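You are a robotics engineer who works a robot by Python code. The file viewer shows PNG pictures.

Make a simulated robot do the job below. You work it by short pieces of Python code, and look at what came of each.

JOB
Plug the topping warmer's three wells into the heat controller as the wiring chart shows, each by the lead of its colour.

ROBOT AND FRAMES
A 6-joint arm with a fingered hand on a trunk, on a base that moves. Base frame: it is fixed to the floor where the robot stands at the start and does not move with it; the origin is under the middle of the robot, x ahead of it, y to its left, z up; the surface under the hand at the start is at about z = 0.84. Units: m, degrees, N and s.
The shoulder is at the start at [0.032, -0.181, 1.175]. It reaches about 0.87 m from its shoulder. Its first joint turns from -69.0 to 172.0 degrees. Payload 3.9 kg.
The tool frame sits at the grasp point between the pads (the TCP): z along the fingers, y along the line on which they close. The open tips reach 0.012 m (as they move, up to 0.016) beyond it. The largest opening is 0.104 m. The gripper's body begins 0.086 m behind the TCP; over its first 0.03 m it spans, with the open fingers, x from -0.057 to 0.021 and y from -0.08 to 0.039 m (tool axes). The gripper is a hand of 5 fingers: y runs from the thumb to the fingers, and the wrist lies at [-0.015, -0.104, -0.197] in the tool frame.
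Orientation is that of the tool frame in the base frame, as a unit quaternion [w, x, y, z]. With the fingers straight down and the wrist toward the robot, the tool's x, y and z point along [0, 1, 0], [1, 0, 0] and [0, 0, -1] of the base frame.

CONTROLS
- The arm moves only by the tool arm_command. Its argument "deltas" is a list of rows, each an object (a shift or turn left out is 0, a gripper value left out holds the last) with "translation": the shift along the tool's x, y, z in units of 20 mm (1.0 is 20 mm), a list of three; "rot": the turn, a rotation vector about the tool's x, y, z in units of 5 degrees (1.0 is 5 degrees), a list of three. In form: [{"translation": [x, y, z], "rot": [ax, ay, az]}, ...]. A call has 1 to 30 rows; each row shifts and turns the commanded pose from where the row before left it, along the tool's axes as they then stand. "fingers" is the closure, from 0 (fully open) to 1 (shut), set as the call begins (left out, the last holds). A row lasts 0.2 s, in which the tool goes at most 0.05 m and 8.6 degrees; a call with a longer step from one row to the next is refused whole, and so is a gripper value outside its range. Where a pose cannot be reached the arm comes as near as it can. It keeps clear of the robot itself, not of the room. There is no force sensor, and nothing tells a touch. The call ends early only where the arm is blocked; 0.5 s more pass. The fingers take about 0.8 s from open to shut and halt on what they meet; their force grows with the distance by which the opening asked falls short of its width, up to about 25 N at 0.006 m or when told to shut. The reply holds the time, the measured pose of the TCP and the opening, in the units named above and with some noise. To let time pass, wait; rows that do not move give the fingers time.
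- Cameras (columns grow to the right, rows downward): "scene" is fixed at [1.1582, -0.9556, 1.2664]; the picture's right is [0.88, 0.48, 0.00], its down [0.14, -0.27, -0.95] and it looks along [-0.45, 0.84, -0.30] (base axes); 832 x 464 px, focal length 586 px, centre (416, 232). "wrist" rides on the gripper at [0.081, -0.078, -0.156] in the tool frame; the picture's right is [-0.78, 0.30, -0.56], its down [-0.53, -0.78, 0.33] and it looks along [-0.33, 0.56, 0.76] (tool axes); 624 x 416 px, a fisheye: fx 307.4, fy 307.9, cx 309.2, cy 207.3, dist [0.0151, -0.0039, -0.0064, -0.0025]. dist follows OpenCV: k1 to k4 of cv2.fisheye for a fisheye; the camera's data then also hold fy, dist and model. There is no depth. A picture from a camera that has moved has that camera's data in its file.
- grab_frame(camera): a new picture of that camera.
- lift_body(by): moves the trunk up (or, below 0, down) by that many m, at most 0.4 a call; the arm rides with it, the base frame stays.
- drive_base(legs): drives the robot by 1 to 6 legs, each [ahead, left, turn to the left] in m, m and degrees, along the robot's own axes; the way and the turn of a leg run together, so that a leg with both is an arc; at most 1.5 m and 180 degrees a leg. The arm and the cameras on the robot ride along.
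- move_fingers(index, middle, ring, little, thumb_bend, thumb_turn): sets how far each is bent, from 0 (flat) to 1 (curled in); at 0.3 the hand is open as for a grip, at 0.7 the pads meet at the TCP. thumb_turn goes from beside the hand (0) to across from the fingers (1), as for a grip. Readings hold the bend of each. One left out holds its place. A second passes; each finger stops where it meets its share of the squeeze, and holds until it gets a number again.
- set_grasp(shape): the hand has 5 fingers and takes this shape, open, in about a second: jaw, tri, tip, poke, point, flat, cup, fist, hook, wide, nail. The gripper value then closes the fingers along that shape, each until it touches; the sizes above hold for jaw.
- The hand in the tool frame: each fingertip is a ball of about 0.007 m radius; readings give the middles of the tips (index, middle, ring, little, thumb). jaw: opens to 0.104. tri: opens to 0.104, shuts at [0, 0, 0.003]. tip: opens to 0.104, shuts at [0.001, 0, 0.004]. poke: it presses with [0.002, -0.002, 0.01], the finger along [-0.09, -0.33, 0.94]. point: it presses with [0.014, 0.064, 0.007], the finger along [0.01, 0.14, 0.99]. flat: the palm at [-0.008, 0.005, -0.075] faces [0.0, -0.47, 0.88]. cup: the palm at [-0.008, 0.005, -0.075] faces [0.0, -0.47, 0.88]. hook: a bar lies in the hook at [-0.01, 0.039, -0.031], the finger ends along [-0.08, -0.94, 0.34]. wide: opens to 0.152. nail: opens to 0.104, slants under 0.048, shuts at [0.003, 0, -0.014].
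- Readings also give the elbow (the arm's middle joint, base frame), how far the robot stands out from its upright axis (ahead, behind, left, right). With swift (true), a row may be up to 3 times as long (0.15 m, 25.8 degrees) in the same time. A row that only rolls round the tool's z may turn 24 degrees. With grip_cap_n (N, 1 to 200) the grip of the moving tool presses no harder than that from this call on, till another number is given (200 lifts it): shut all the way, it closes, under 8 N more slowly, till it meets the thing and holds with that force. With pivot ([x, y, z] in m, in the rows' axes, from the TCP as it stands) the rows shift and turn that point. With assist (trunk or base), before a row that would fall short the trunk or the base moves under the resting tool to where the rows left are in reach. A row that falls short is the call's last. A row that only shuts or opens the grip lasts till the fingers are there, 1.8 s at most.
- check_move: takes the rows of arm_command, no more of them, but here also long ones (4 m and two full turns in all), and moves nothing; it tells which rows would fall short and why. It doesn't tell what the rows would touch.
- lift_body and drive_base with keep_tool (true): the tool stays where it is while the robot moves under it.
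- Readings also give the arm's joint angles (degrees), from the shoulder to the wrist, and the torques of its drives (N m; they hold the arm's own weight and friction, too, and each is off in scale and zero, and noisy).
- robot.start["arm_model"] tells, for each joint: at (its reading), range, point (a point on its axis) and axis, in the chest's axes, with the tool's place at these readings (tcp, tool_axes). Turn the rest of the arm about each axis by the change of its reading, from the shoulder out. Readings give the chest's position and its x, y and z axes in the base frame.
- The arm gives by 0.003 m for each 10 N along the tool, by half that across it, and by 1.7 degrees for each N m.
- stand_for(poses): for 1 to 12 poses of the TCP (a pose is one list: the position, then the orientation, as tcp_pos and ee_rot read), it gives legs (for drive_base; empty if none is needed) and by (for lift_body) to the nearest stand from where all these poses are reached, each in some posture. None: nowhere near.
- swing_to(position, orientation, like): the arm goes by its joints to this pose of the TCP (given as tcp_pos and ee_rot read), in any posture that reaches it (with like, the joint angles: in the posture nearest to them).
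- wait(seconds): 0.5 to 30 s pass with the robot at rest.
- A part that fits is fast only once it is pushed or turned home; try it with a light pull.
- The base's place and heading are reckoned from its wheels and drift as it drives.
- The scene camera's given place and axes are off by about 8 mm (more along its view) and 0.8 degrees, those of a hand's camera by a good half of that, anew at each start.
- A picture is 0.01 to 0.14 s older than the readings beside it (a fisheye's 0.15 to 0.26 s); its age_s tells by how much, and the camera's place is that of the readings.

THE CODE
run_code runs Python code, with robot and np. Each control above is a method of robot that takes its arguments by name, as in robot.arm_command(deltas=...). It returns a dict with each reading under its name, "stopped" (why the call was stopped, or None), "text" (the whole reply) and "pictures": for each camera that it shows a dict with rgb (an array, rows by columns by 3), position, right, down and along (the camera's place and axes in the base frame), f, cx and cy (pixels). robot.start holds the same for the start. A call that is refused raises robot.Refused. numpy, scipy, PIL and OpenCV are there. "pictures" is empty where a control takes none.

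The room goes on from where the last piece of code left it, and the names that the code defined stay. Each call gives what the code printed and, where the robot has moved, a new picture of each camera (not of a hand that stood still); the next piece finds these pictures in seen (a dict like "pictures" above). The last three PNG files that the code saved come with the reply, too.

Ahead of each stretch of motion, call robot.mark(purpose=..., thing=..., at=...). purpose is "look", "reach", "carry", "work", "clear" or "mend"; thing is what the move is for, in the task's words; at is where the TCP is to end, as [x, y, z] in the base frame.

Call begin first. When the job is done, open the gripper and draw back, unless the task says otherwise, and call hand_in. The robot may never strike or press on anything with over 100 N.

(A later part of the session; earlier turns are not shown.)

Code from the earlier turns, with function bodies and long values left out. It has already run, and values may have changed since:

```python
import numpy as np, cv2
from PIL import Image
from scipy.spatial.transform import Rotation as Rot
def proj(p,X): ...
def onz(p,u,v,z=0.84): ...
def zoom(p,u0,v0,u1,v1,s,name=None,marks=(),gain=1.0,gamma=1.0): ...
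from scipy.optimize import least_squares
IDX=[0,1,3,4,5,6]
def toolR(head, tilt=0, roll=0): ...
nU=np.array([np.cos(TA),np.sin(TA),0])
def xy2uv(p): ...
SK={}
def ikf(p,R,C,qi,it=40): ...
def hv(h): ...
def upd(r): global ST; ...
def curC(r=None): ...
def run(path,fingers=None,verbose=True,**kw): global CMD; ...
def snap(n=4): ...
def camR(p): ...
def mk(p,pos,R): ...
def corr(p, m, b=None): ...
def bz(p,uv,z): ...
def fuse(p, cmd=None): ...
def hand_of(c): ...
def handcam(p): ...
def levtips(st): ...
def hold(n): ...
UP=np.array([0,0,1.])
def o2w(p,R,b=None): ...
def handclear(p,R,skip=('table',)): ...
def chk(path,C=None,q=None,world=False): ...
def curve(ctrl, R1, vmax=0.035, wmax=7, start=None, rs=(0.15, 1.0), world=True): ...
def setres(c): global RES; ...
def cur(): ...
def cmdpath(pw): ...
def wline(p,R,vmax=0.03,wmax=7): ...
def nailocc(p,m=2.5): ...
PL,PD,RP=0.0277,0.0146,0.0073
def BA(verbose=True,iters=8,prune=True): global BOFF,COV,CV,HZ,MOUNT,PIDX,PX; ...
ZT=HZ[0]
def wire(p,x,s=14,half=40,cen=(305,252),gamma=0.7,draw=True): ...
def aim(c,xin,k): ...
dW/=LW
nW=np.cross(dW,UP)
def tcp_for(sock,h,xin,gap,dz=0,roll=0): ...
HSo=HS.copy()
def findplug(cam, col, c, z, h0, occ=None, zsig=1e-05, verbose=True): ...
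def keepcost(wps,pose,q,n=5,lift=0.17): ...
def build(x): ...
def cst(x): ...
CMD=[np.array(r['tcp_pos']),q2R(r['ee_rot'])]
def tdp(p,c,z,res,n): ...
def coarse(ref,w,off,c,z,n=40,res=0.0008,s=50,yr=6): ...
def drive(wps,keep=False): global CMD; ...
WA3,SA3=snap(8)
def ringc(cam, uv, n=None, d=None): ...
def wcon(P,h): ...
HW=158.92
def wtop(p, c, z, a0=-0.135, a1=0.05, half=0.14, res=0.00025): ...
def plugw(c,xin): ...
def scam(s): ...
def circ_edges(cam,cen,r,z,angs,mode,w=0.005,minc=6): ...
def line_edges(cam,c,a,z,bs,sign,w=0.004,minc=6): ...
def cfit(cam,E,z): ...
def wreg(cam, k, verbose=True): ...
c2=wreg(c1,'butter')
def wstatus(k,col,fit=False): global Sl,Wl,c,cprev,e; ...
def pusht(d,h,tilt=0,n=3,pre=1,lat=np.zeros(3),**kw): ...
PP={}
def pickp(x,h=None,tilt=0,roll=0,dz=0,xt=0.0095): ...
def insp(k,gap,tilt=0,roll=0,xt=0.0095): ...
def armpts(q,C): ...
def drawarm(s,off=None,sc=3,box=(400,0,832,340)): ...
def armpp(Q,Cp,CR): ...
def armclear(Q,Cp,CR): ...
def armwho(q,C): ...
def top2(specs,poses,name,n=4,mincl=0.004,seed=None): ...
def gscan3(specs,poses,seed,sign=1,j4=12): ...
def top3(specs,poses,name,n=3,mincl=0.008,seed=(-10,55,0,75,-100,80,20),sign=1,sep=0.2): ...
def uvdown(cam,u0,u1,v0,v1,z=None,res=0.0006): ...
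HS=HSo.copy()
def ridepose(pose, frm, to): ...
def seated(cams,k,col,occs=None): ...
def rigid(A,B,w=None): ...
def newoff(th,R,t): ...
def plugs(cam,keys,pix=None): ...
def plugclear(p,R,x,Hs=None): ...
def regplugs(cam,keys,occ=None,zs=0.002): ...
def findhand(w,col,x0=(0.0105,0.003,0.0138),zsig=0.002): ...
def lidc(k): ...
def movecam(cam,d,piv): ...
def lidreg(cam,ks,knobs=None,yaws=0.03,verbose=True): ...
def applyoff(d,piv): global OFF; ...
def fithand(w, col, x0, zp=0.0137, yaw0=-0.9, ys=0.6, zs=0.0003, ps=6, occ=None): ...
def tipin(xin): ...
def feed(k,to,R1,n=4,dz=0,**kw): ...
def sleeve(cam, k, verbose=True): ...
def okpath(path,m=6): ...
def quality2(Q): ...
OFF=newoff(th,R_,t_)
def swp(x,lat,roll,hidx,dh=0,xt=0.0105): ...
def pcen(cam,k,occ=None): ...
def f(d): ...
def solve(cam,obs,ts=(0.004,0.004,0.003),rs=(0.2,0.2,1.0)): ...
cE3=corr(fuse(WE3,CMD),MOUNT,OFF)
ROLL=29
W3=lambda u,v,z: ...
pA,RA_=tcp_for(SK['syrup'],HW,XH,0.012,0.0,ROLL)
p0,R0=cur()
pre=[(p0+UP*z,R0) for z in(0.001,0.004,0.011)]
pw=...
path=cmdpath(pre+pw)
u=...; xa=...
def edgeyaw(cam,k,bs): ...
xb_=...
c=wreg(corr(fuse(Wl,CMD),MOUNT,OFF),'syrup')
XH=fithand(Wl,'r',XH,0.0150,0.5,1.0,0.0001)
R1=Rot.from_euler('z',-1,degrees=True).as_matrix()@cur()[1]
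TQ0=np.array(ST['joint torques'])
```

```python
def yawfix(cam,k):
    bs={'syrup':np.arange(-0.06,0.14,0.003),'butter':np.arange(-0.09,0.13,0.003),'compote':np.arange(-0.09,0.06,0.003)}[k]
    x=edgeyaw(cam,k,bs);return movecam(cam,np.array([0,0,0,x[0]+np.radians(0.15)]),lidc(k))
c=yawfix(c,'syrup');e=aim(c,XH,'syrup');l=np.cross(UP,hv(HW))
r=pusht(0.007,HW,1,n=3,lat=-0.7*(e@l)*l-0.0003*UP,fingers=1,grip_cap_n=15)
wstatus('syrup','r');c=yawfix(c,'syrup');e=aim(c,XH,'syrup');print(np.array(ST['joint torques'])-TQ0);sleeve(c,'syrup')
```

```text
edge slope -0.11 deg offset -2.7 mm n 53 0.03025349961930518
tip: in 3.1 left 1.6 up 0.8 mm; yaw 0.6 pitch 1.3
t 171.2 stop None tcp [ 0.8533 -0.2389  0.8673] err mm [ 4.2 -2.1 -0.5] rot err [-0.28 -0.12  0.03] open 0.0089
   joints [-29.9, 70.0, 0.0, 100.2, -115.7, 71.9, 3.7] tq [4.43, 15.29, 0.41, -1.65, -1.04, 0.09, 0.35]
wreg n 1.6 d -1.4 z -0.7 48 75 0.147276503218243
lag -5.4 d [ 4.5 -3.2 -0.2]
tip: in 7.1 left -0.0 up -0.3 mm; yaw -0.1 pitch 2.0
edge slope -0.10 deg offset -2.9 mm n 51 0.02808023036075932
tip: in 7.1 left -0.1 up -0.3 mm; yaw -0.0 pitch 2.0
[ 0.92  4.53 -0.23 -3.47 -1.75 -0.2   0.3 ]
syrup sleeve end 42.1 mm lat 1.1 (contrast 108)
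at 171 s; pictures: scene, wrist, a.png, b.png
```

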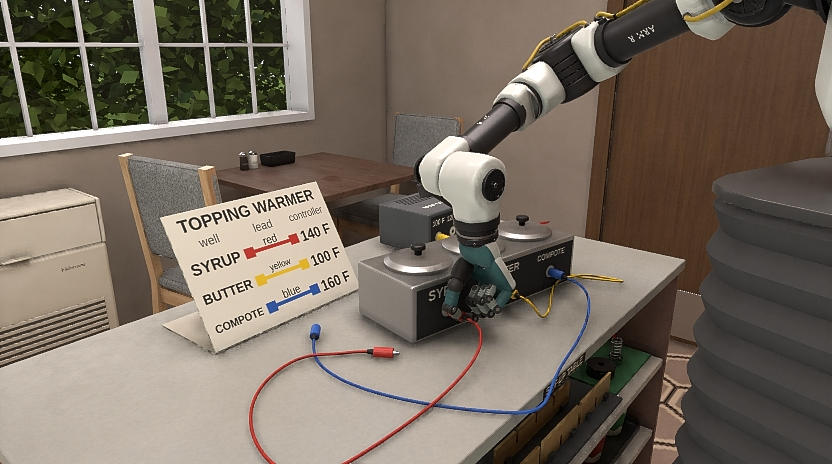

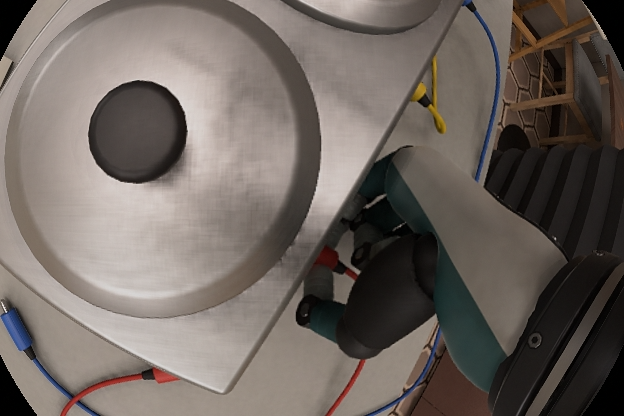

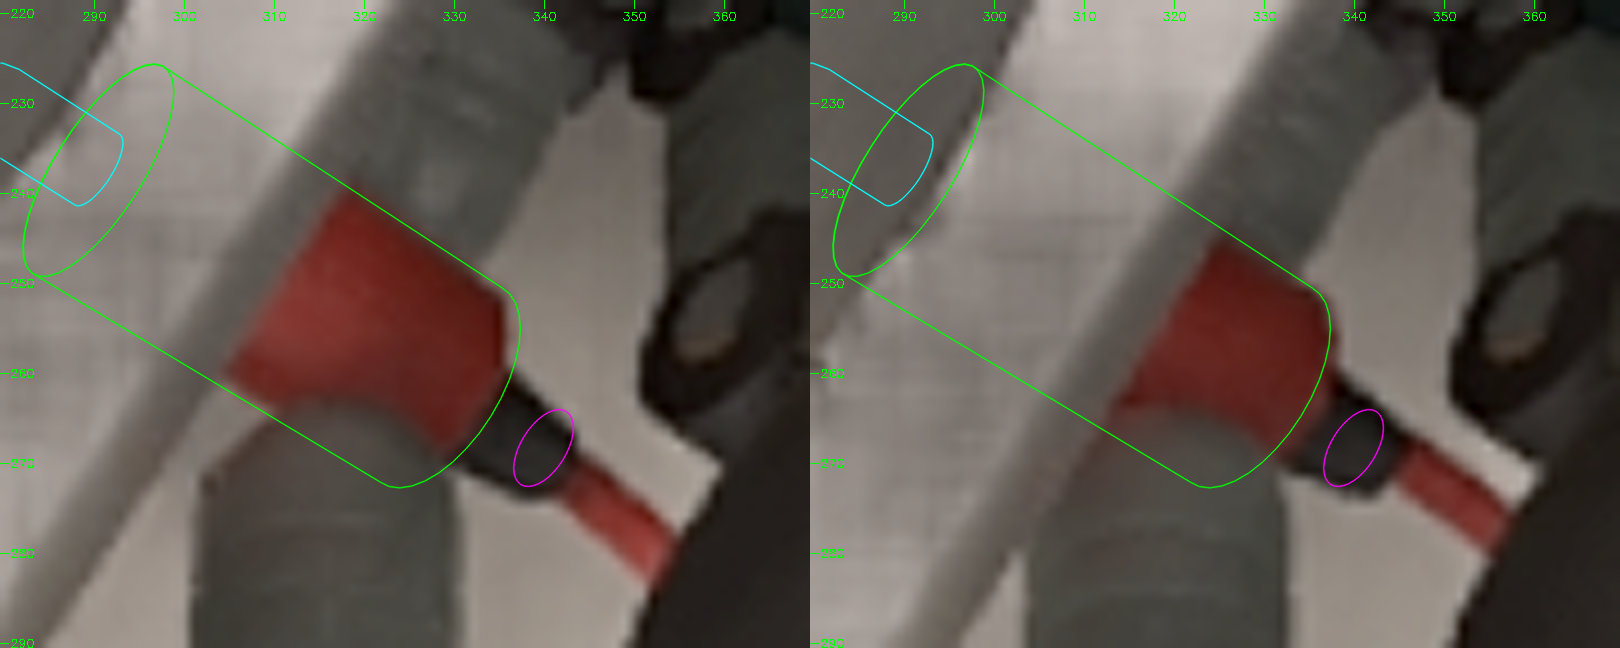

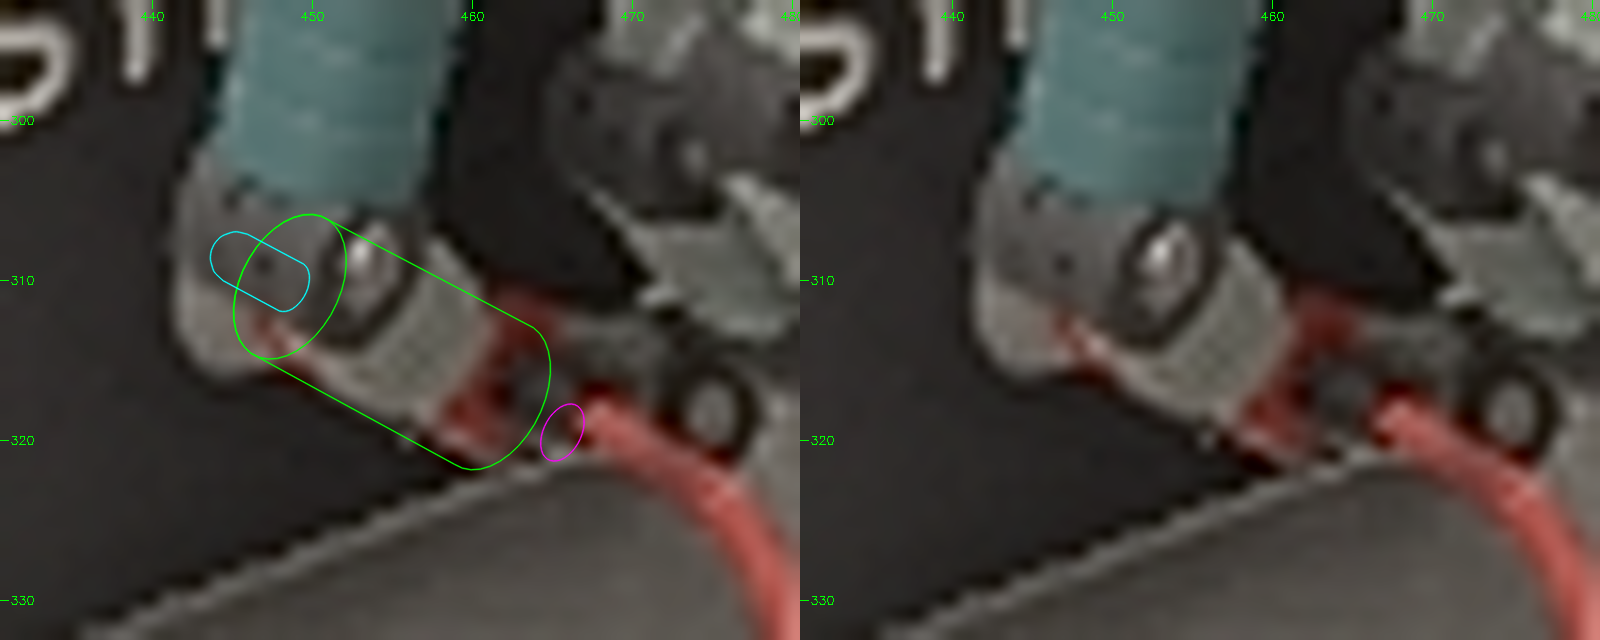

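```python
r=pusht(0.008,HW,1.5,n=4,lat=0.0003*l,fingers=1,grip_cap_n=23)
wstatus('syrup','r');c=yawfix(c,'syrup');e=aim(c,XH,'syrup');print(np.array(ST['joint torques'])-TQ0);sleeve(c,'syrup');print(proj(CV['S'],lidc('compote')*[1,1,0]+0.962*UP),np.abs(Sl['rgb'][215:226,510:535].astype(float)-SA3['rgb'][215:226,510:535]).mean())
```

```text
t 172.3 stop None tcp [ 0.8479 -0.2364  0.8666] err mm [ 6.8 -1.9 -1.2] rot err [-0.16 -0.22 -0.04] open 0.0083
   joints [-29.4, 69.8, 0.0, 99.8, -116.7, 72.4, 4.6] tq [5.67, 16.38, 0.31, -3.67, -2.27, 0.19, 0.33]
wreg n 1.5 d -1.2 z -0.7 48 111 0.09511131790508263
lag -7.2 d [ 6.4 -3.4 -0. ]
tip: in 13.3 left -0.7 up 0.5 mm; yaw -0.9 pitch 3.2
edge slope -0.02 deg offset -2.9 mm n 54 0.03739800860006587
tip: in 13.3 left -0.8 up 0.5 mm; yaw -0.8 pitch 3.2
[ 2.16  5.62 -0.33 -5.49 -2.98 -0.1   0.28]
syrup sleeve end 36.7 mm lat 0.5 (contrast 88)
[521.1913 218.3311] 4.361212121212121
at 172 s; pictures: scene, wrist, a.png, b.png
```

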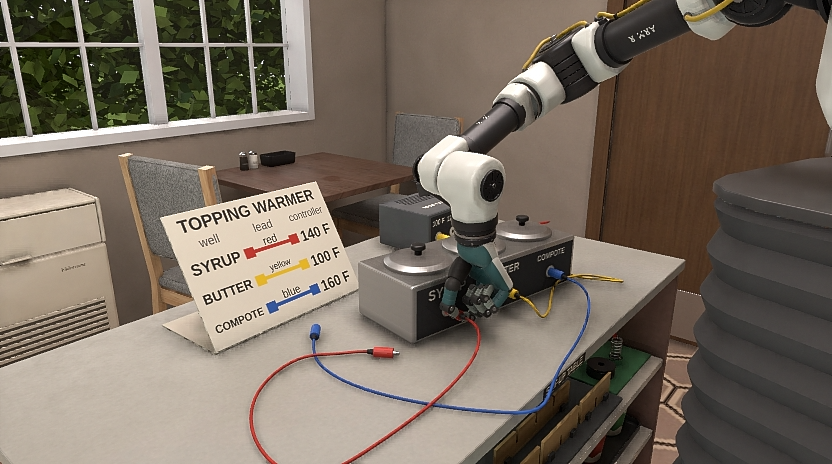

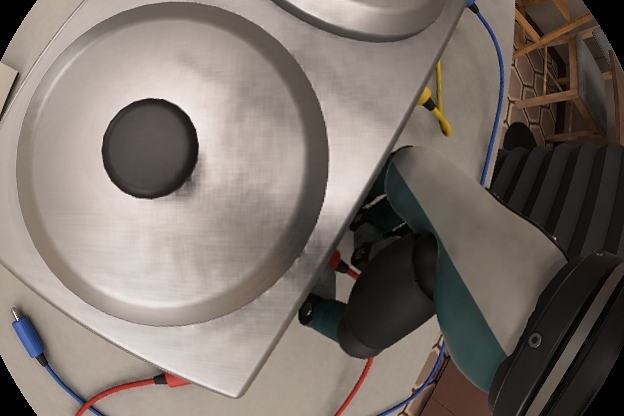

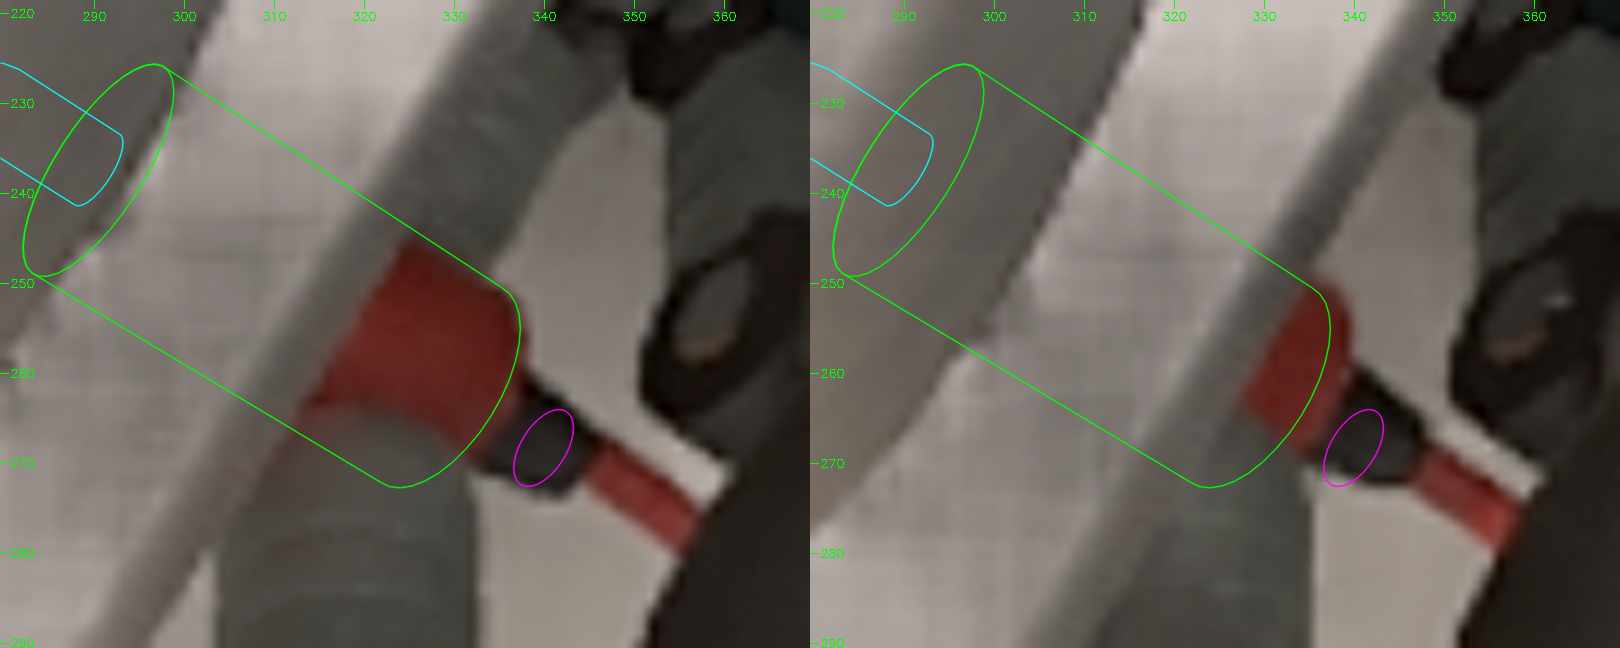

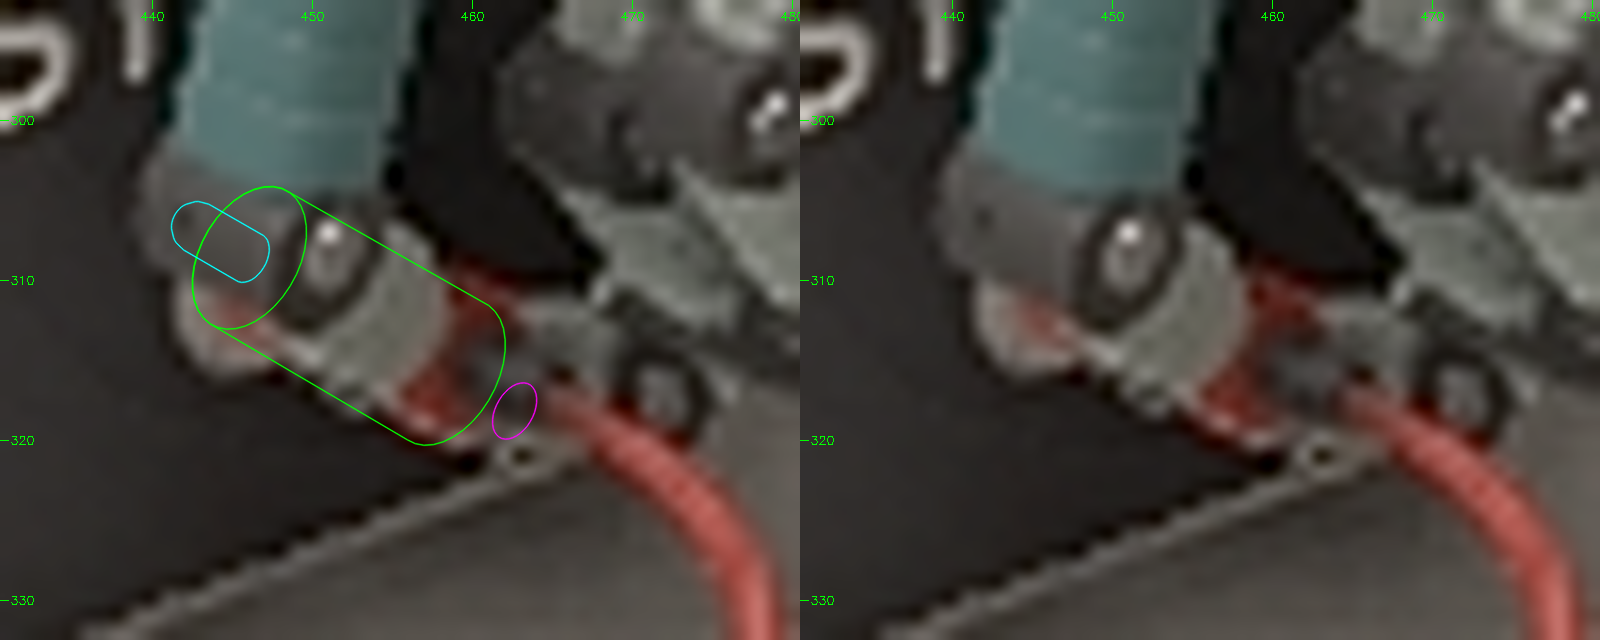

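```python
robot.mark(purpose='work',thing='light pull on the red plug in SYRUP',at=(cur()[0]-0.012*hv(HW)).round(3).tolist())
r=pusht(-0.012,HW,0,n=3,pre=0,fingers=1,grip_cap_n=10)
wstatus('syrup','r');c=yawfix(c,'syrup');print('tq',np.array(ST['joint torques'])-TQ0);sleeve(c,'syrup')
cS=scam(Sl)
PP['redA']=findplug(cS,'r',PP['redA'][:3],ZT+PD/2,22);x=findplug(cS,'b',onz(cS,315,331,ZT+PD/2),ZT+PD/2,120)
xw=findplug(c,'b',x[:3],ZT+PD/2,x[3]);PP['blue1']=xw;print(xy2uv(xw[:3]),xy2uv(PP['redA'][:3]))
Image.fromarray(uvdown(cS,0.05,0.65,-0.55,0.3,res=0.0007)).save('c.png')
```

```text
t 173.4 stop None tcp [ 0.851  -0.2378  0.8672] err mm [-1.5  0.4 -0.6] rot err [-0.    0.03  0.12] open 0.008
   joints [-29.1, 69.3, 0.0, 101.2, -118.0, 73.5, 6.0] tq [3.83, 10.48, 0.43, 4.05, 1.22, 0.22, 0.04]
wreg n -1.8 d -0.9 z 0.1 48 109 0.058882370906786746
lag 2.2 d [-2.3 -0.   1.1]
tip: in 10.6 left -0.6 up 1.8 mm; yaw -0.8 pitch 3.5
edge slope -0.15 deg offset -2.6 mm n 45 0.04171823969729548
tq [ 0.32 -0.28 -0.21  2.23  0.51 -0.07 -0.01]
syrup sleeve end 37.7 mm lat -1.6 (contrast 78)
fit [ 0.7517 -0.3198  0.8482 20.6372  0.      0.      0.0277  0.0146] sd [0.0003 0.0003 0.     1.9189 0.01   0.01   0.     0.    ] [(48, 0.39)]
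fit [  0.6291  -0.3181   0.8482 123.8508  -0.0001   0.       0.0277   0.0146] sd [0.0004 0.0004 0.     0.9853 0.01   0.01   0.     0.    ] [(32, 0.17)]
fit [  0.6291  -0.3212   0.8482 122.9517   0.      -0.       0.0277   0.0146] sd [0.0001 0.0001 0.     0.6102 0.01   0.01   0.     0.    ] [(74, 0.32)]
[ 0.2645 -0.1894] [ 0.3844 -0.1635]
at 173 s; pictures: scene, wrist, a.png, b.png, c.png
```

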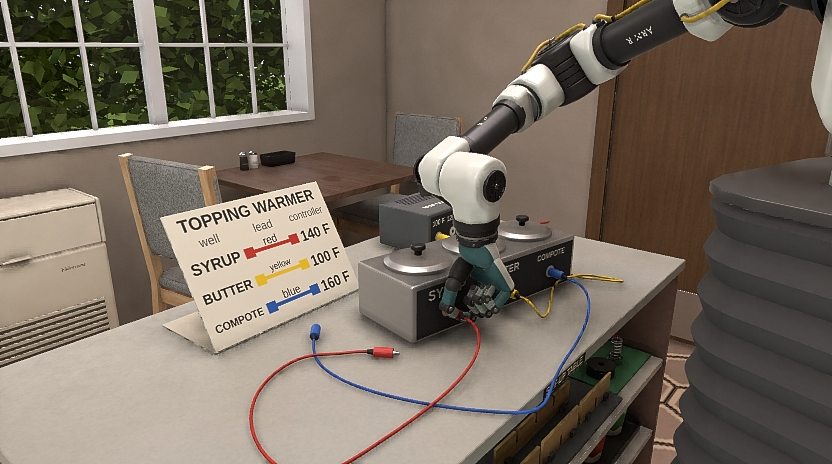

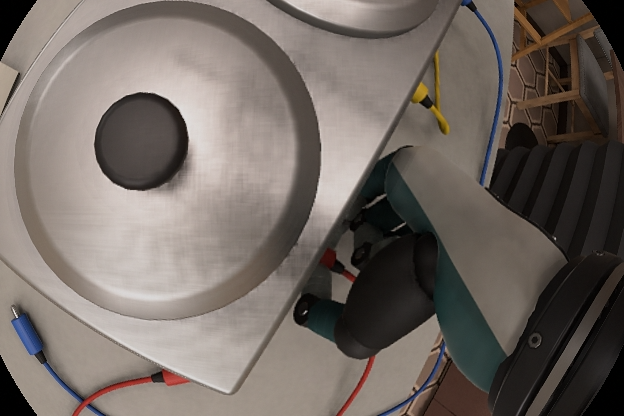

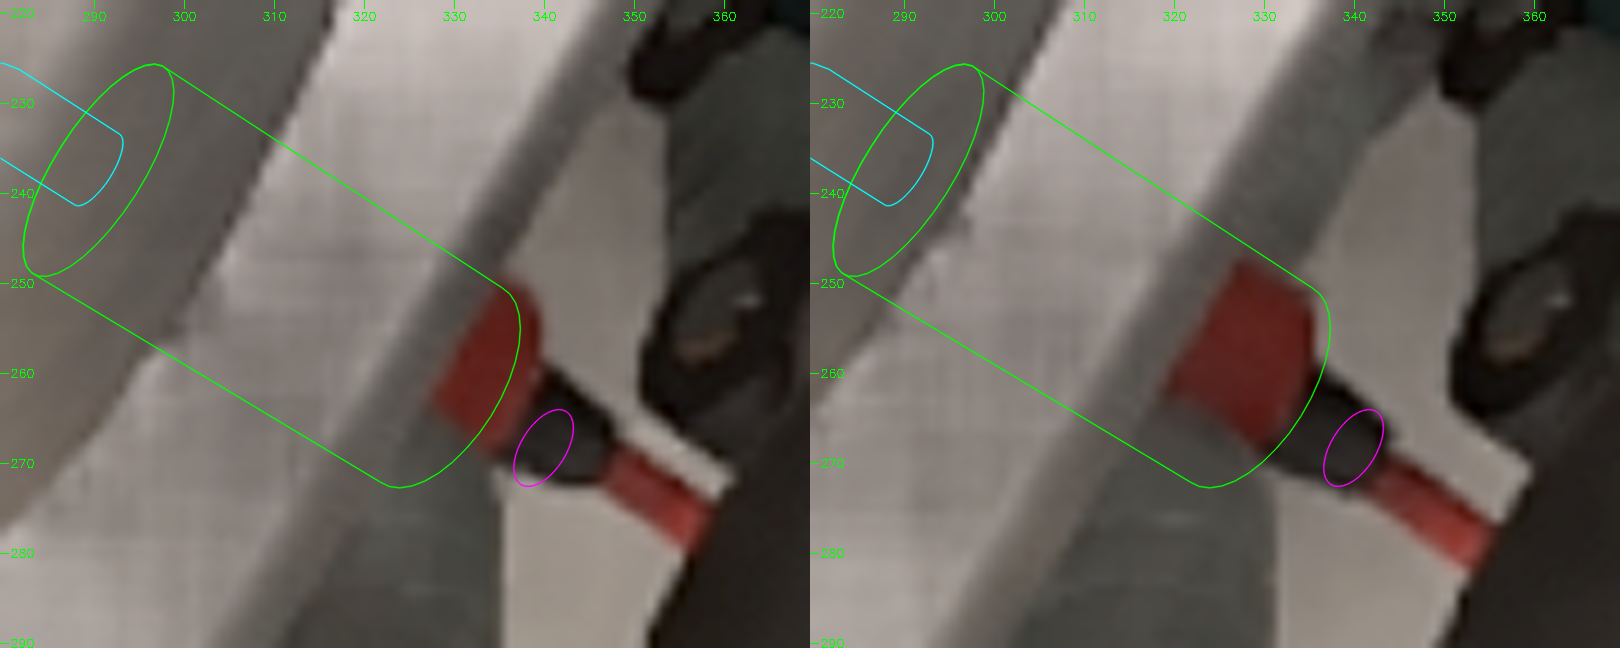

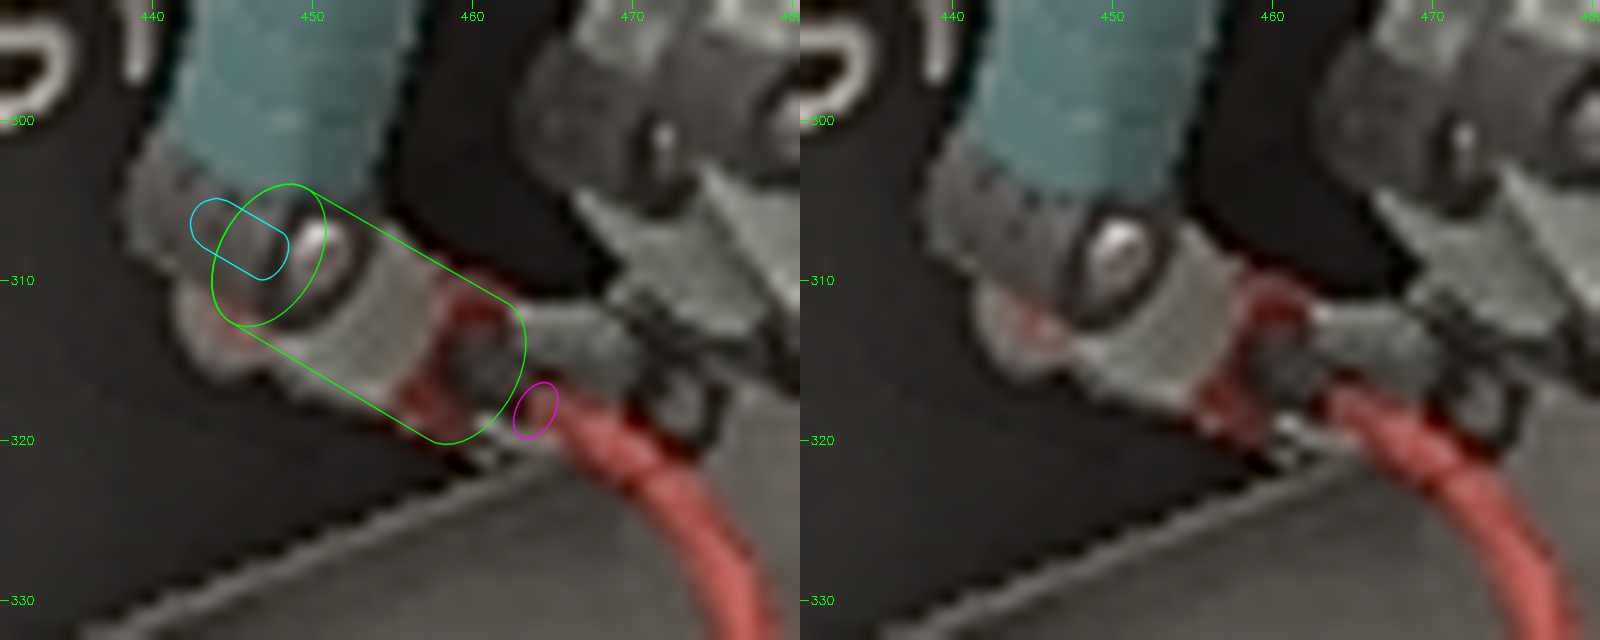

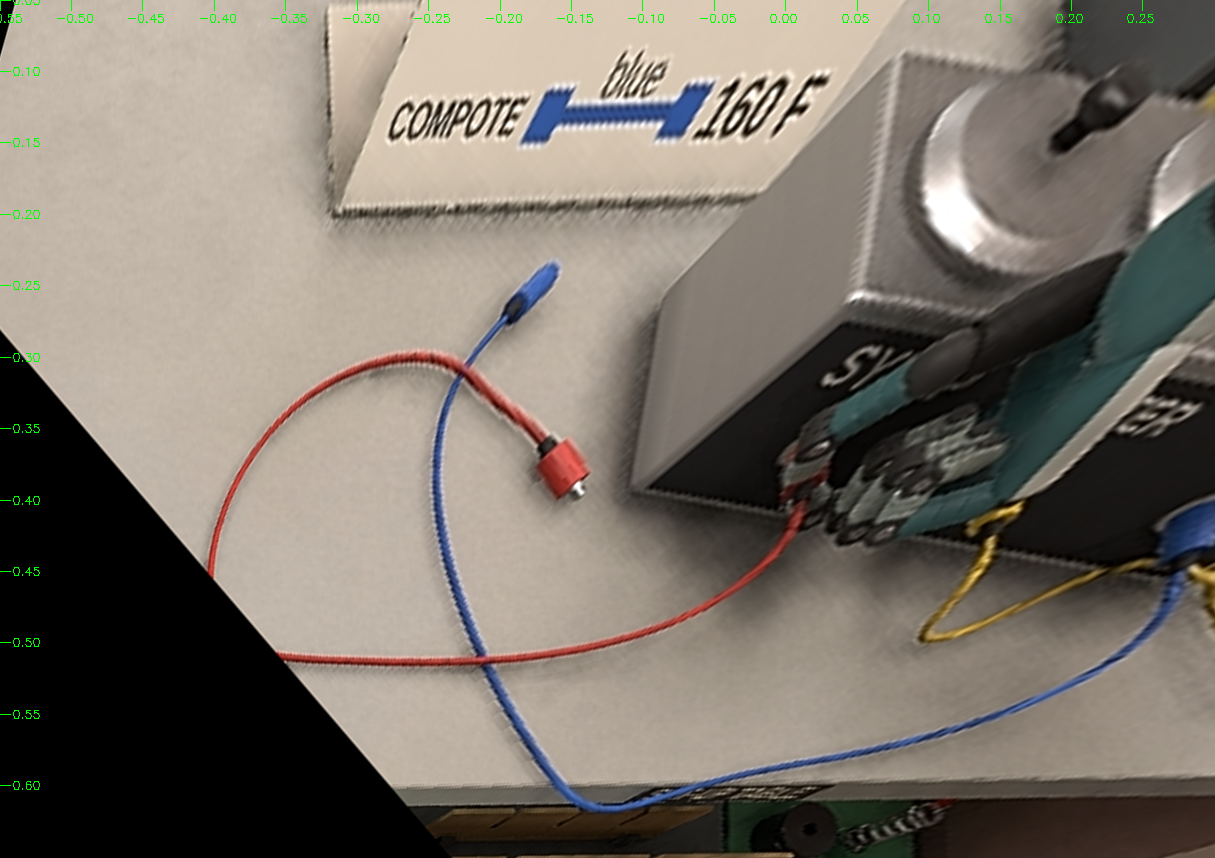

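```python
C_=o2w(*curC());q_=np.radians([6,42,0,58,-97,64,95])
for tl in(0,6,12):
    for dh in(0,8):
        for rl in(0,4):
            ps=pickp(PP['redA'],PP['redA'][3]+dh,tl,rl,xt=0.0105);q1,e_=ikf(*ps,C_,q_);print(tl,dh,rl,np.degrees(q1[IDX]).round(),armwho(q1,C_),handclear(*ps))
fs=[(u,v,h,l) for u,v in[(0.915,v) for v in np.arange(0,0.56,0.05)]+[(0.905,0.62),(0.88,0.7),(0.84,0.77),(0.77,0.83),(0.68,0.87)] for h in range(-170,-60,2) for l in(0.17,)]
for k in('140','160'):
    for rl in(20,30):
        top3(fs,[insp(k,-0.018,2,rl),insp(k,0.03,0,rl),(insp(k,0.10,0,rl)[0]+0.08*UP,insp(k,0.10,0,rl)[1])],'%s roll %d'%(k,rl),n=4,sep=0.15)
```

```text
0 0 0 [  1.  48.  54. -87.  65.  86.] ('lid0', 21, np.float64(0.008)) (np.float64(0.015066359774916372), 'warmer', 6)
0 0 4 [  2.  48.  56. -92.  65.  91.] ('knob0', 19, np.float64(0.016)) (np.float64(0.01610398489764654), 'warmer', 2)
0 8 0 [  6.  47.  49. -90.  71.  79.] ('lid0', 21, np.float64(0.009)) (np.float64(0.019087665254094905), 'warmer', 6)
0 8 4 [  6.  47.  52. -95.  71.  83.] ('knob0', 19, np.float64(0.017)) (np.float64(0.020819743979161014), 'warmer', 2)
6 0 0 [  7.  46.  47. -90.  72.  87.] ('lid0', 21, np.float64(0.007)) (np.float64(0.01628339819241968), 'warmer', 2)
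6 0 4 [  7.  46.  49. -95.  72.  91.] ('lid0', 21, np.float64(0.016)) (np.float64(0.017100695230256268), 'warmer', 2)
6 8 0 [ 12.  45.  42. -94.  78.  79.] ('lid0', 21, np.float64(0.01)) (np.float64(0.02125696600441086), 'warmer', 2)
6 8 4 [ 12.  45.  45. -98.  78.  83.] ('lid0', 21, np.float64(0.018)) (np.float64(0.021964664708971), 'warmer', 2)
12 0 0 [ 14.  45.  38. -94.  79.  86.] ('lid0', 21, np.float64(0.008)) (np.float64(0.01727135172620851), 'warmer', 2)
12 0 4 [ 14.  45.  41. -98.  78.  90.] ('lid0', 21, np.float64(0.015)) (np.float64(0.018070921676920464), 'warmer', 2)
12 8 0 [  20.   43.   32. -100.   84.   78.] ('lid0', 21, np.float64(0.012)) (np.float64(0.022389171089576897), 'warmer', 2)
12 8 4 [  19.   44.   36. -103.   83.   82.] ('lid0', 21, np.float64(0.019)) (np.float64(0.02308151988337893), 'warmer', 2)
140 roll 20 hand -0.004 ctrl 10
   u0.915 v0.40 h-122 l0.17 [19. 25. 21.] ctrl 27 0.116 [  22.   55.   38. -145.   85.  -59.]
   u0.915 v0.25 h-136 l0.17 [16. 26. 16.] ctrl 27 0.116 [  23.   53.   41. -148.   84.  -70.]
   u0.680 v0.87 h-68 l0.17 [ 9. 22. 18.] ctrl 26 0.115 [  12.   63.   21. -122.   85.  -26.]
   u0.915 v0.10 h-148 l0.17 [ 8. 21. 14.] ctrl 27 0.116 [  34.   51.   26. -156.   75.  -88.]
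140 roll 30 hand -0.004 ctrl 10
   u0.680 v0.87 h-74 l0.17 [25. 30. 26.] ctrl 24 0.116 [   6.   62.   37. -117.   78.  -19.]
   u0.915 v0.35 h-132 l0.17 [23. 31. 26.] ctrl 27 0.119 [  25.   51.   39. -141.   81.  -67.]
   u0.915 v0.20 h-144 l0.17 [20. 31. 18.] ctrl 27 0.119 [  29.   51.   33. -144.   78.  -82.]
   u0.915 v0.55 h-110 l0.17 [10. 31. 21.] ctrl 27 0.119 [  29.   56.   22. -138.   76.  -59.]
160 roll 20 hand 0.003 ctrl 8
   u0.680 v0.87 h-74 l0.17 [25. 27. 21.] ctrl 25 0.114 [   0.   64.   41. -115.   86.  -17.]
   u0.915 v0.45 h-122 l0.17 [18. 25. 21.] ctrl 27 0.116 [  22.   55.   37. -146.   85.  -60.]
   u0.915 v0.25 h-140 l0.17 [14. 25. 13.] ctrl 27 0.116 [  25.   53.   38. -150.   82.  -75.]
   u0.905 v0.62 h-102 l0.17 [ 4. 27.  9.] ctrl 27 0.116 [  29.   59.   16. -144.   80.  -56.]
160 roll 30 hand 0.003 ctrl 8
   u0.680 v0.87 h-80 l0.17 [32. 34. 26.] ctrl 24 0.116 [   0.   62.   50. -116.   79.  -14.]
   u0.915 v0.35 h-136 l0.17 [23. 31. 23.] ctrl 27 0.119 [  25.   51.   38. -141.   80.  -71.]
   u0.915 v0.55 h-116 l0.17 [18. 33. 24.] ctrl 27 0.119 [  26.   54.   30. -138.   78.  -59.]
   u0.915 v0.20 h-148 l0.17 [13. 29. 20.] ctrl 27 0.119 [  35.   50.   25. -147.   75.  -90.]
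at 173 s; pictures: none, as the robot has not moved
```

```python
RES=np.array([0,0.0005,0.]);HS[:11]=HSo[:11]
xA=PP['redA'];pk=pickp(xA,xA[3]+1,0,3,xt=0.0105);hov=(pk[0]+0.028*UP,toolR(xA[3]+1,0,6))
robot.mark(purpose='clear',thing='let go of the red plug in SYRUP',at=(cur()[0]+0.04*UP).round(3).tolist())
r=pusht(0.002,HW,0,n=1,pre=0,fingers=1,grip_cap_n=10)
r=run(hold(2),fingers=0.74,grip_cap_n=200)
p0,R0=cur();a1=p0-0.022*R0[:,2]-0.003*hv(HW)
pre=[(p0+(a1-p0)*0.4,R0),(a1,R0)]
pw=curve([a1+0.04*UP+0.02*nU,W3(0.50,-0.17,0.96),hov[0]+0.09*UP,hov[0]],hov[1],vmax=0.028,wmax=8.3,start=pre[-1],rs=(0.08,0.85))
path=cmdpath(pre+pw);ok=okpath(path);print(ok,[round(float(handclear(*o2w(*x))[0]),3) for x in path])
if ok and r['opening']>0.02:
    robot.mark(purpose='reach',thing="the red lead's other plug",at=pk[0].round(3).tolist())
    r=run(path,fingers=0.76)
    WF1,SF1=snap(6);cF1=corr(fuse(WF1,CMD),MOUNT,OFF);Image.fromarray(WF1['rgb']).resize((1248,832),Image.BICUBIC).save('a.png')
```

```text
t 173.9 stop None tcp [ 0.851  -0.2377  0.8669] err mm [ 0.4 -0.1 -0.9] rot err [-0.13 -0.06  0.15] open 0.008
   joints [-29.2, 69.3, 0.0, 100.9, -117.8, 73.3, 5.7] tq [3.62, 11.74, 0.27, 2.69, 1.21, 0.09, -0.04]
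t 175.4 stop None tcp [ 0.8511 -0.2376  0.8671] err mm [ 0.5  0.  -0.7] rot err [-0.02 -0.08  0.14] open 0.0277
   joints [-29.2, 69.4, 0.0, 101.0, -117.8, 73.3, 5.7] tq [3.04, 11.59, 0.53, 2.66, 0.66, 0.18, 0.01]
n 24 margin 27 arm 0.046 ik 0.0001 hand 0.008 warmer #10 at row 0 end [  1.  51.  61. -94.  67.  96.]
quality [25, 16, 12, 13, 18, 21, 23, 25, 27, 28, 29, 30, 30, 31, 31, 31, 31, 32, 32, 34, 37, 39, 40, 41] | every row is in reach
True [0.008, 0.011, 0.019, 0.033, 0.038, 0.04, 0.041, 0.041, 0.04, 0.039, 0.037, 0.035, 0.034, 0.032, 0.03, 0.028, 0.026, 0.023, 0.021, 0.017, 0.011, 0.014, 0.014, 0.014]
t 181.3 stop None tcp [ 0.7748 -0.3403  0.8612] err mm [-1.  -1.3 -1. ] rot err [-0.12 -0.06  0.03] open 0.0242
   joints [0.7, 51.2, 0.0, 61.8, -93.3, 66.7, 96.1] tq [6.67, 14.18, 0.12, 4.07, 1.31, -0.13, 0.03]
at 181 s; pictures: scene, wrist, a.png
```

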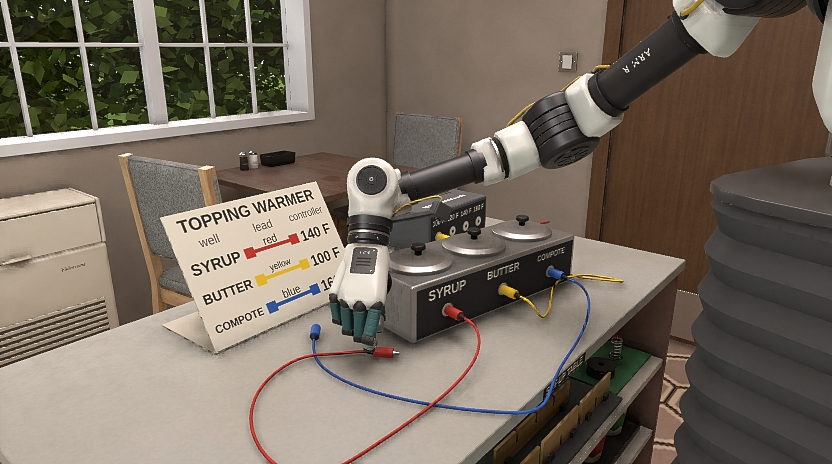

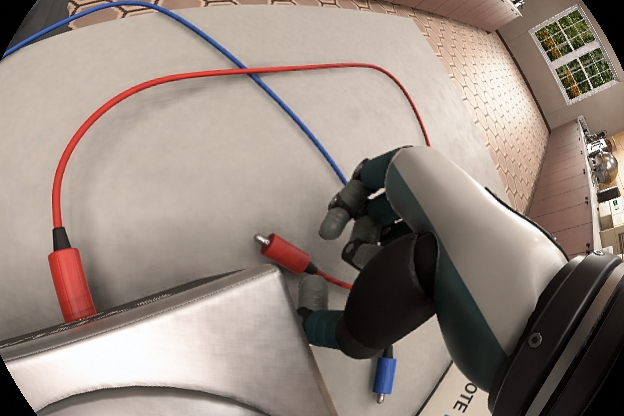

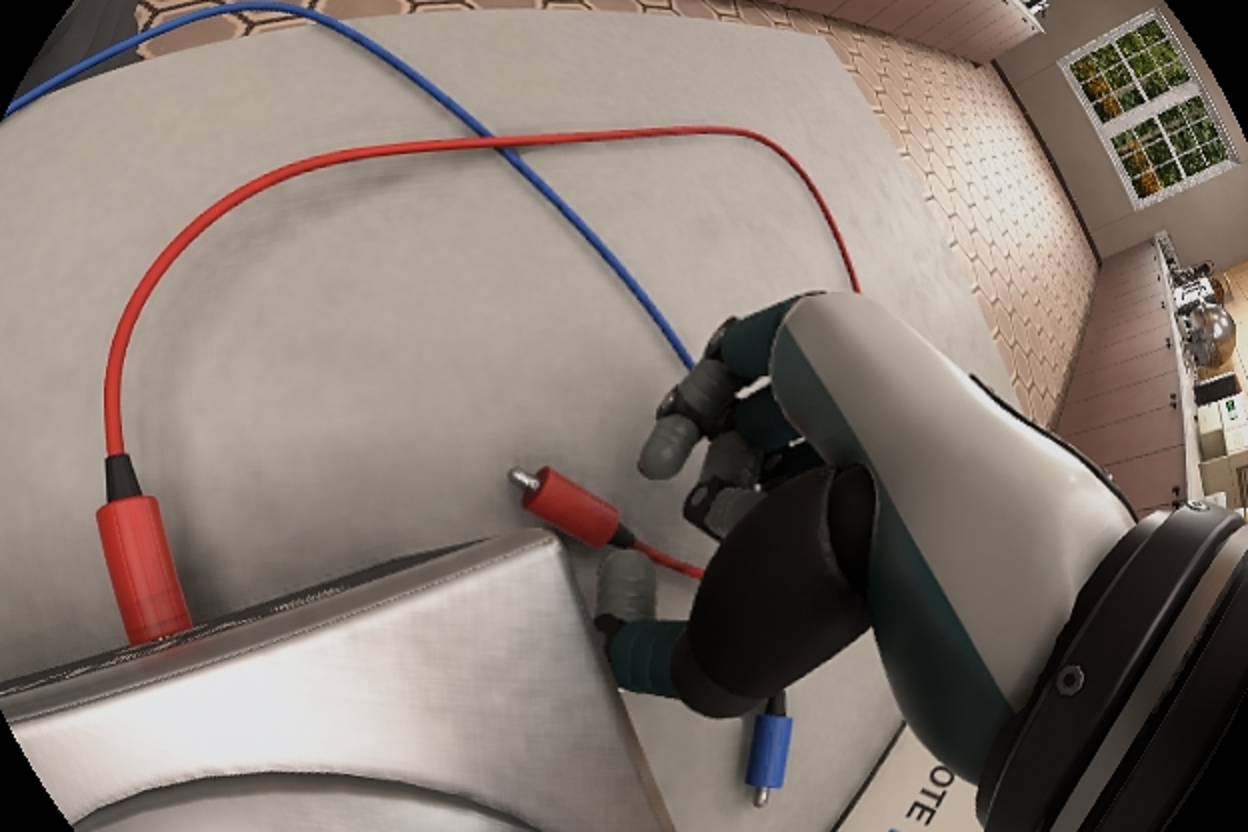

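```python
def pcen2(cam,col,X,h,occ=None):
    x=findplug(cam,col,X,X[2],h,occ,verbose=False);return proj(cam,x[:3]),x
cS=scam(SF1);xs=findplug(cS,'r',PP['redA'][:3],ZT+PD/2,21);xb1=findplug(cS,'b',PP['blue1'][:3],ZT+PD/2,123)
Xs=SK['syrup']+nW*(PL/2-0.0003)
uA,xA=pcen2(cF1,'r',PP['redA'][:3],21,nailocc(WF1));uS,xS=pcen2(cF1,'r',Xs,HW,lambda x:x[1]>308);uB,xB1=pcen2(cF1,'b',PP['blue1'][:3],123);print(xA,xS,Xs,xB1)
cF1b=solve(cF1,[(xs[:3],uA,1.2),(Xs,uS,1.5),((xb1[:3]+PP['blue1'][:3])/2,uB,1.5)],rs=(0.2,0.2,0.4));print('vs cmd',(hand_of(cF1b)[0]-o2w(*CMD)[0])*1000)
xA=findplug(cF1b,'r',xA[:3],ZT+PD/2,xA[3],nailocc(WF1));xz=findplug(cF1b,'r',xA[:3],ZT+PD/2,xA[3],nailocc(WF1),0.005)
Image.fromarray(np.hstack([wire(cF1b,xA,10,36,cen=uA),wire(cF1b,np.r_[Xs,HW,0,0],7,52,cen=uS)[:570]])[:570] if 0 else wire(cF1b,xA,10,40,cen=uA)).save('a.png');Image.fromarray(wire(cF1b,np.r_[Xs,HW,0,0],7,62,cen=uS)).save('b.png')
```

```text
fit [ 0.752  -0.3197  0.8482 23.8297 -0.0001  0.      0.0277  0.0146] sd [0.0003 0.0003 0.     1.9218 0.01   0.01   0.     0.    ] [(43, 0.31)]
fit [  0.629   -0.3181   0.8482 123.8421  -0.0001   0.       0.0277   0.0146] sd [0.0004 0.0005 0.     1.0066 0.01   0.01   0.     0.    ] [(32, 0.19)]
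[ 0.7537 -0.3213  0.8482 22.5441  0.0001  0.      0.0277  0.0146] [  0.814   -0.2158   0.881  157.4993   0.0002   0.       0.0277   0.0146] [ 0.8132 -0.2167  0.881 ] [  0.6298  -0.3203   0.8482 123.6655  -0.0003  -0.       0.0277   0.0146]
d [-0.9 -0.3 -1.3] [ 0.02  0.04 -0.27] res [-0.4  1.5  0.2 -0.7  0.5 -0.1] sd [0.8 0.8 1.2]
vs cmd [-1.8608 -0.6819 -2.4623]
fit [ 0.7526 -0.3207  0.8482 22.3194  0.0001  0.      0.0277  0.0146] sd [0.0001 0.0001 0.     0.3363 0.01   0.01   0.     0.    ] [(76, 0.3)]
fit [ 0.7525 -0.3211  0.8475 22.3506  0.0001 -0.      0.0277  0.0146] sd [0.0002 0.0004 0.0007 0.3356 0.01   0.01   0.     0.    ] [(76, 0.27)]
at 181 s; pictures: a.png, b.png
```

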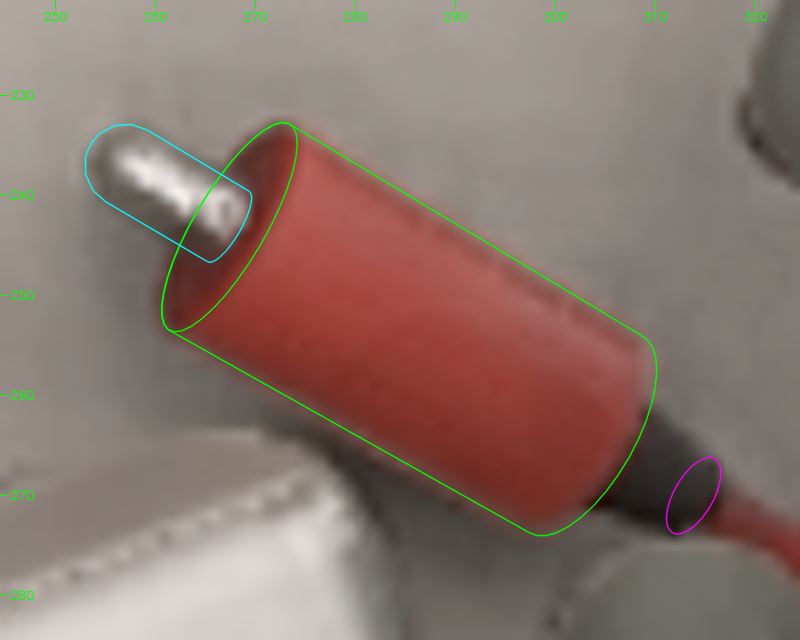

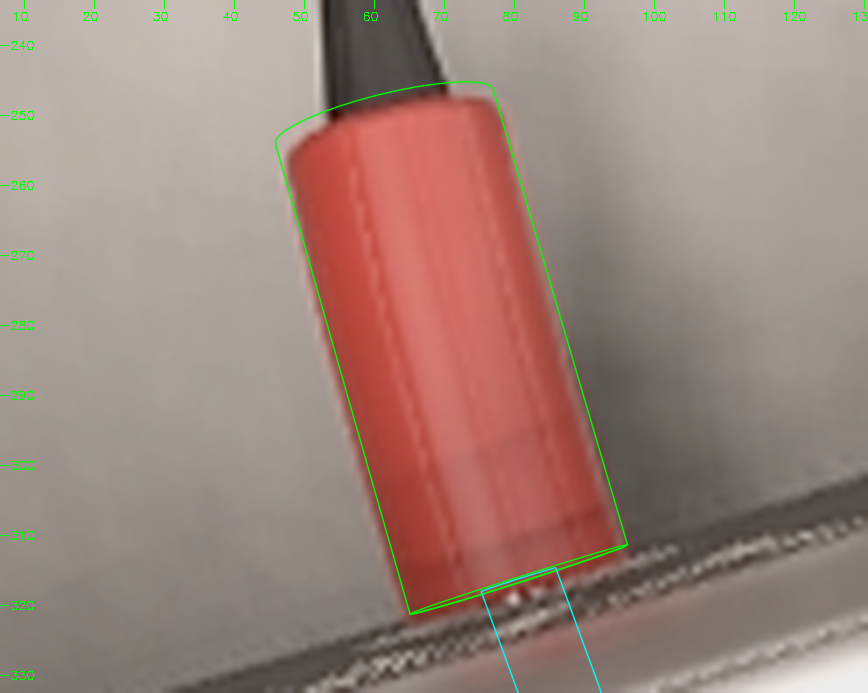

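```python
cF1c=mk(cF1b,cF1b['position']+[0,0.0005,0.0012],camR(cF1b));setres(cF1c);xA=findplug(cF1c,'r',xA[:3],ZT+PD/2,xA[3],nailocc(WF1));PP['redA']=xA
pk=pickp(xA,xA[3]+1,0,2,dz=-0.0003,xt=0.0105);pk=(pk[0]-0.001*hv(xA[3]+90),pk[1])
path=wline(*pk,vmax=0.014);qs=chk(path);print(armwho(qs[-1],o2w(*curC())))
r=run(path,fingers=0.76);print(r['fingertips'])
WF2,SF2=snap(4);zoom(WF2,230,190,390,320,6,'a.png',gamma=0.8);zoom(SF2,320,170,480,380,5,'b.png');
```

```text
RES [-1.9 -0.2 -1.3] rot [-0.15 -0.01 -0.24]
fit [ 0.7524 -0.3208  0.8482 22.3133  0.0001 -0.      0.0277  0.0146] sd [0.0001 0.0001 0.     0.3373 0.01   0.01   0.     0.    ] [(76, 0.28)]
n 4 margin 29 arm 0.012 ik 0.0001 hand 0.014 warmer #2 at row 3 end [  3.  47.  54. -91.  67.  86.]
('knob0', 19, np.float64(0.012))
t 182.6 stop None tcp [ 0.7785 -0.3412  0.8344] err mm [-0.5 -0.6 -0.7] rot err [ 0.28 -0.17 -0.03] open 0.0242
   joints [2.4, 47.6, 0.0, 54.9, -90.5, 66.7, 86.9] tq [7.48, 12.84, 0.23, 3.6, 1.1, 0.04, 0.06]
[[0.0017, 0.0194, -0.0133], [-0.0093, -0.0043, -0.0469], [-0.0255, -0.0071, -0.0549], [-0.036, -0.0084, -0.0622], [0.0027, -0.0195, -0.0152]]
at 183 s; pictures: scene, wrist, a.png, b.png
```

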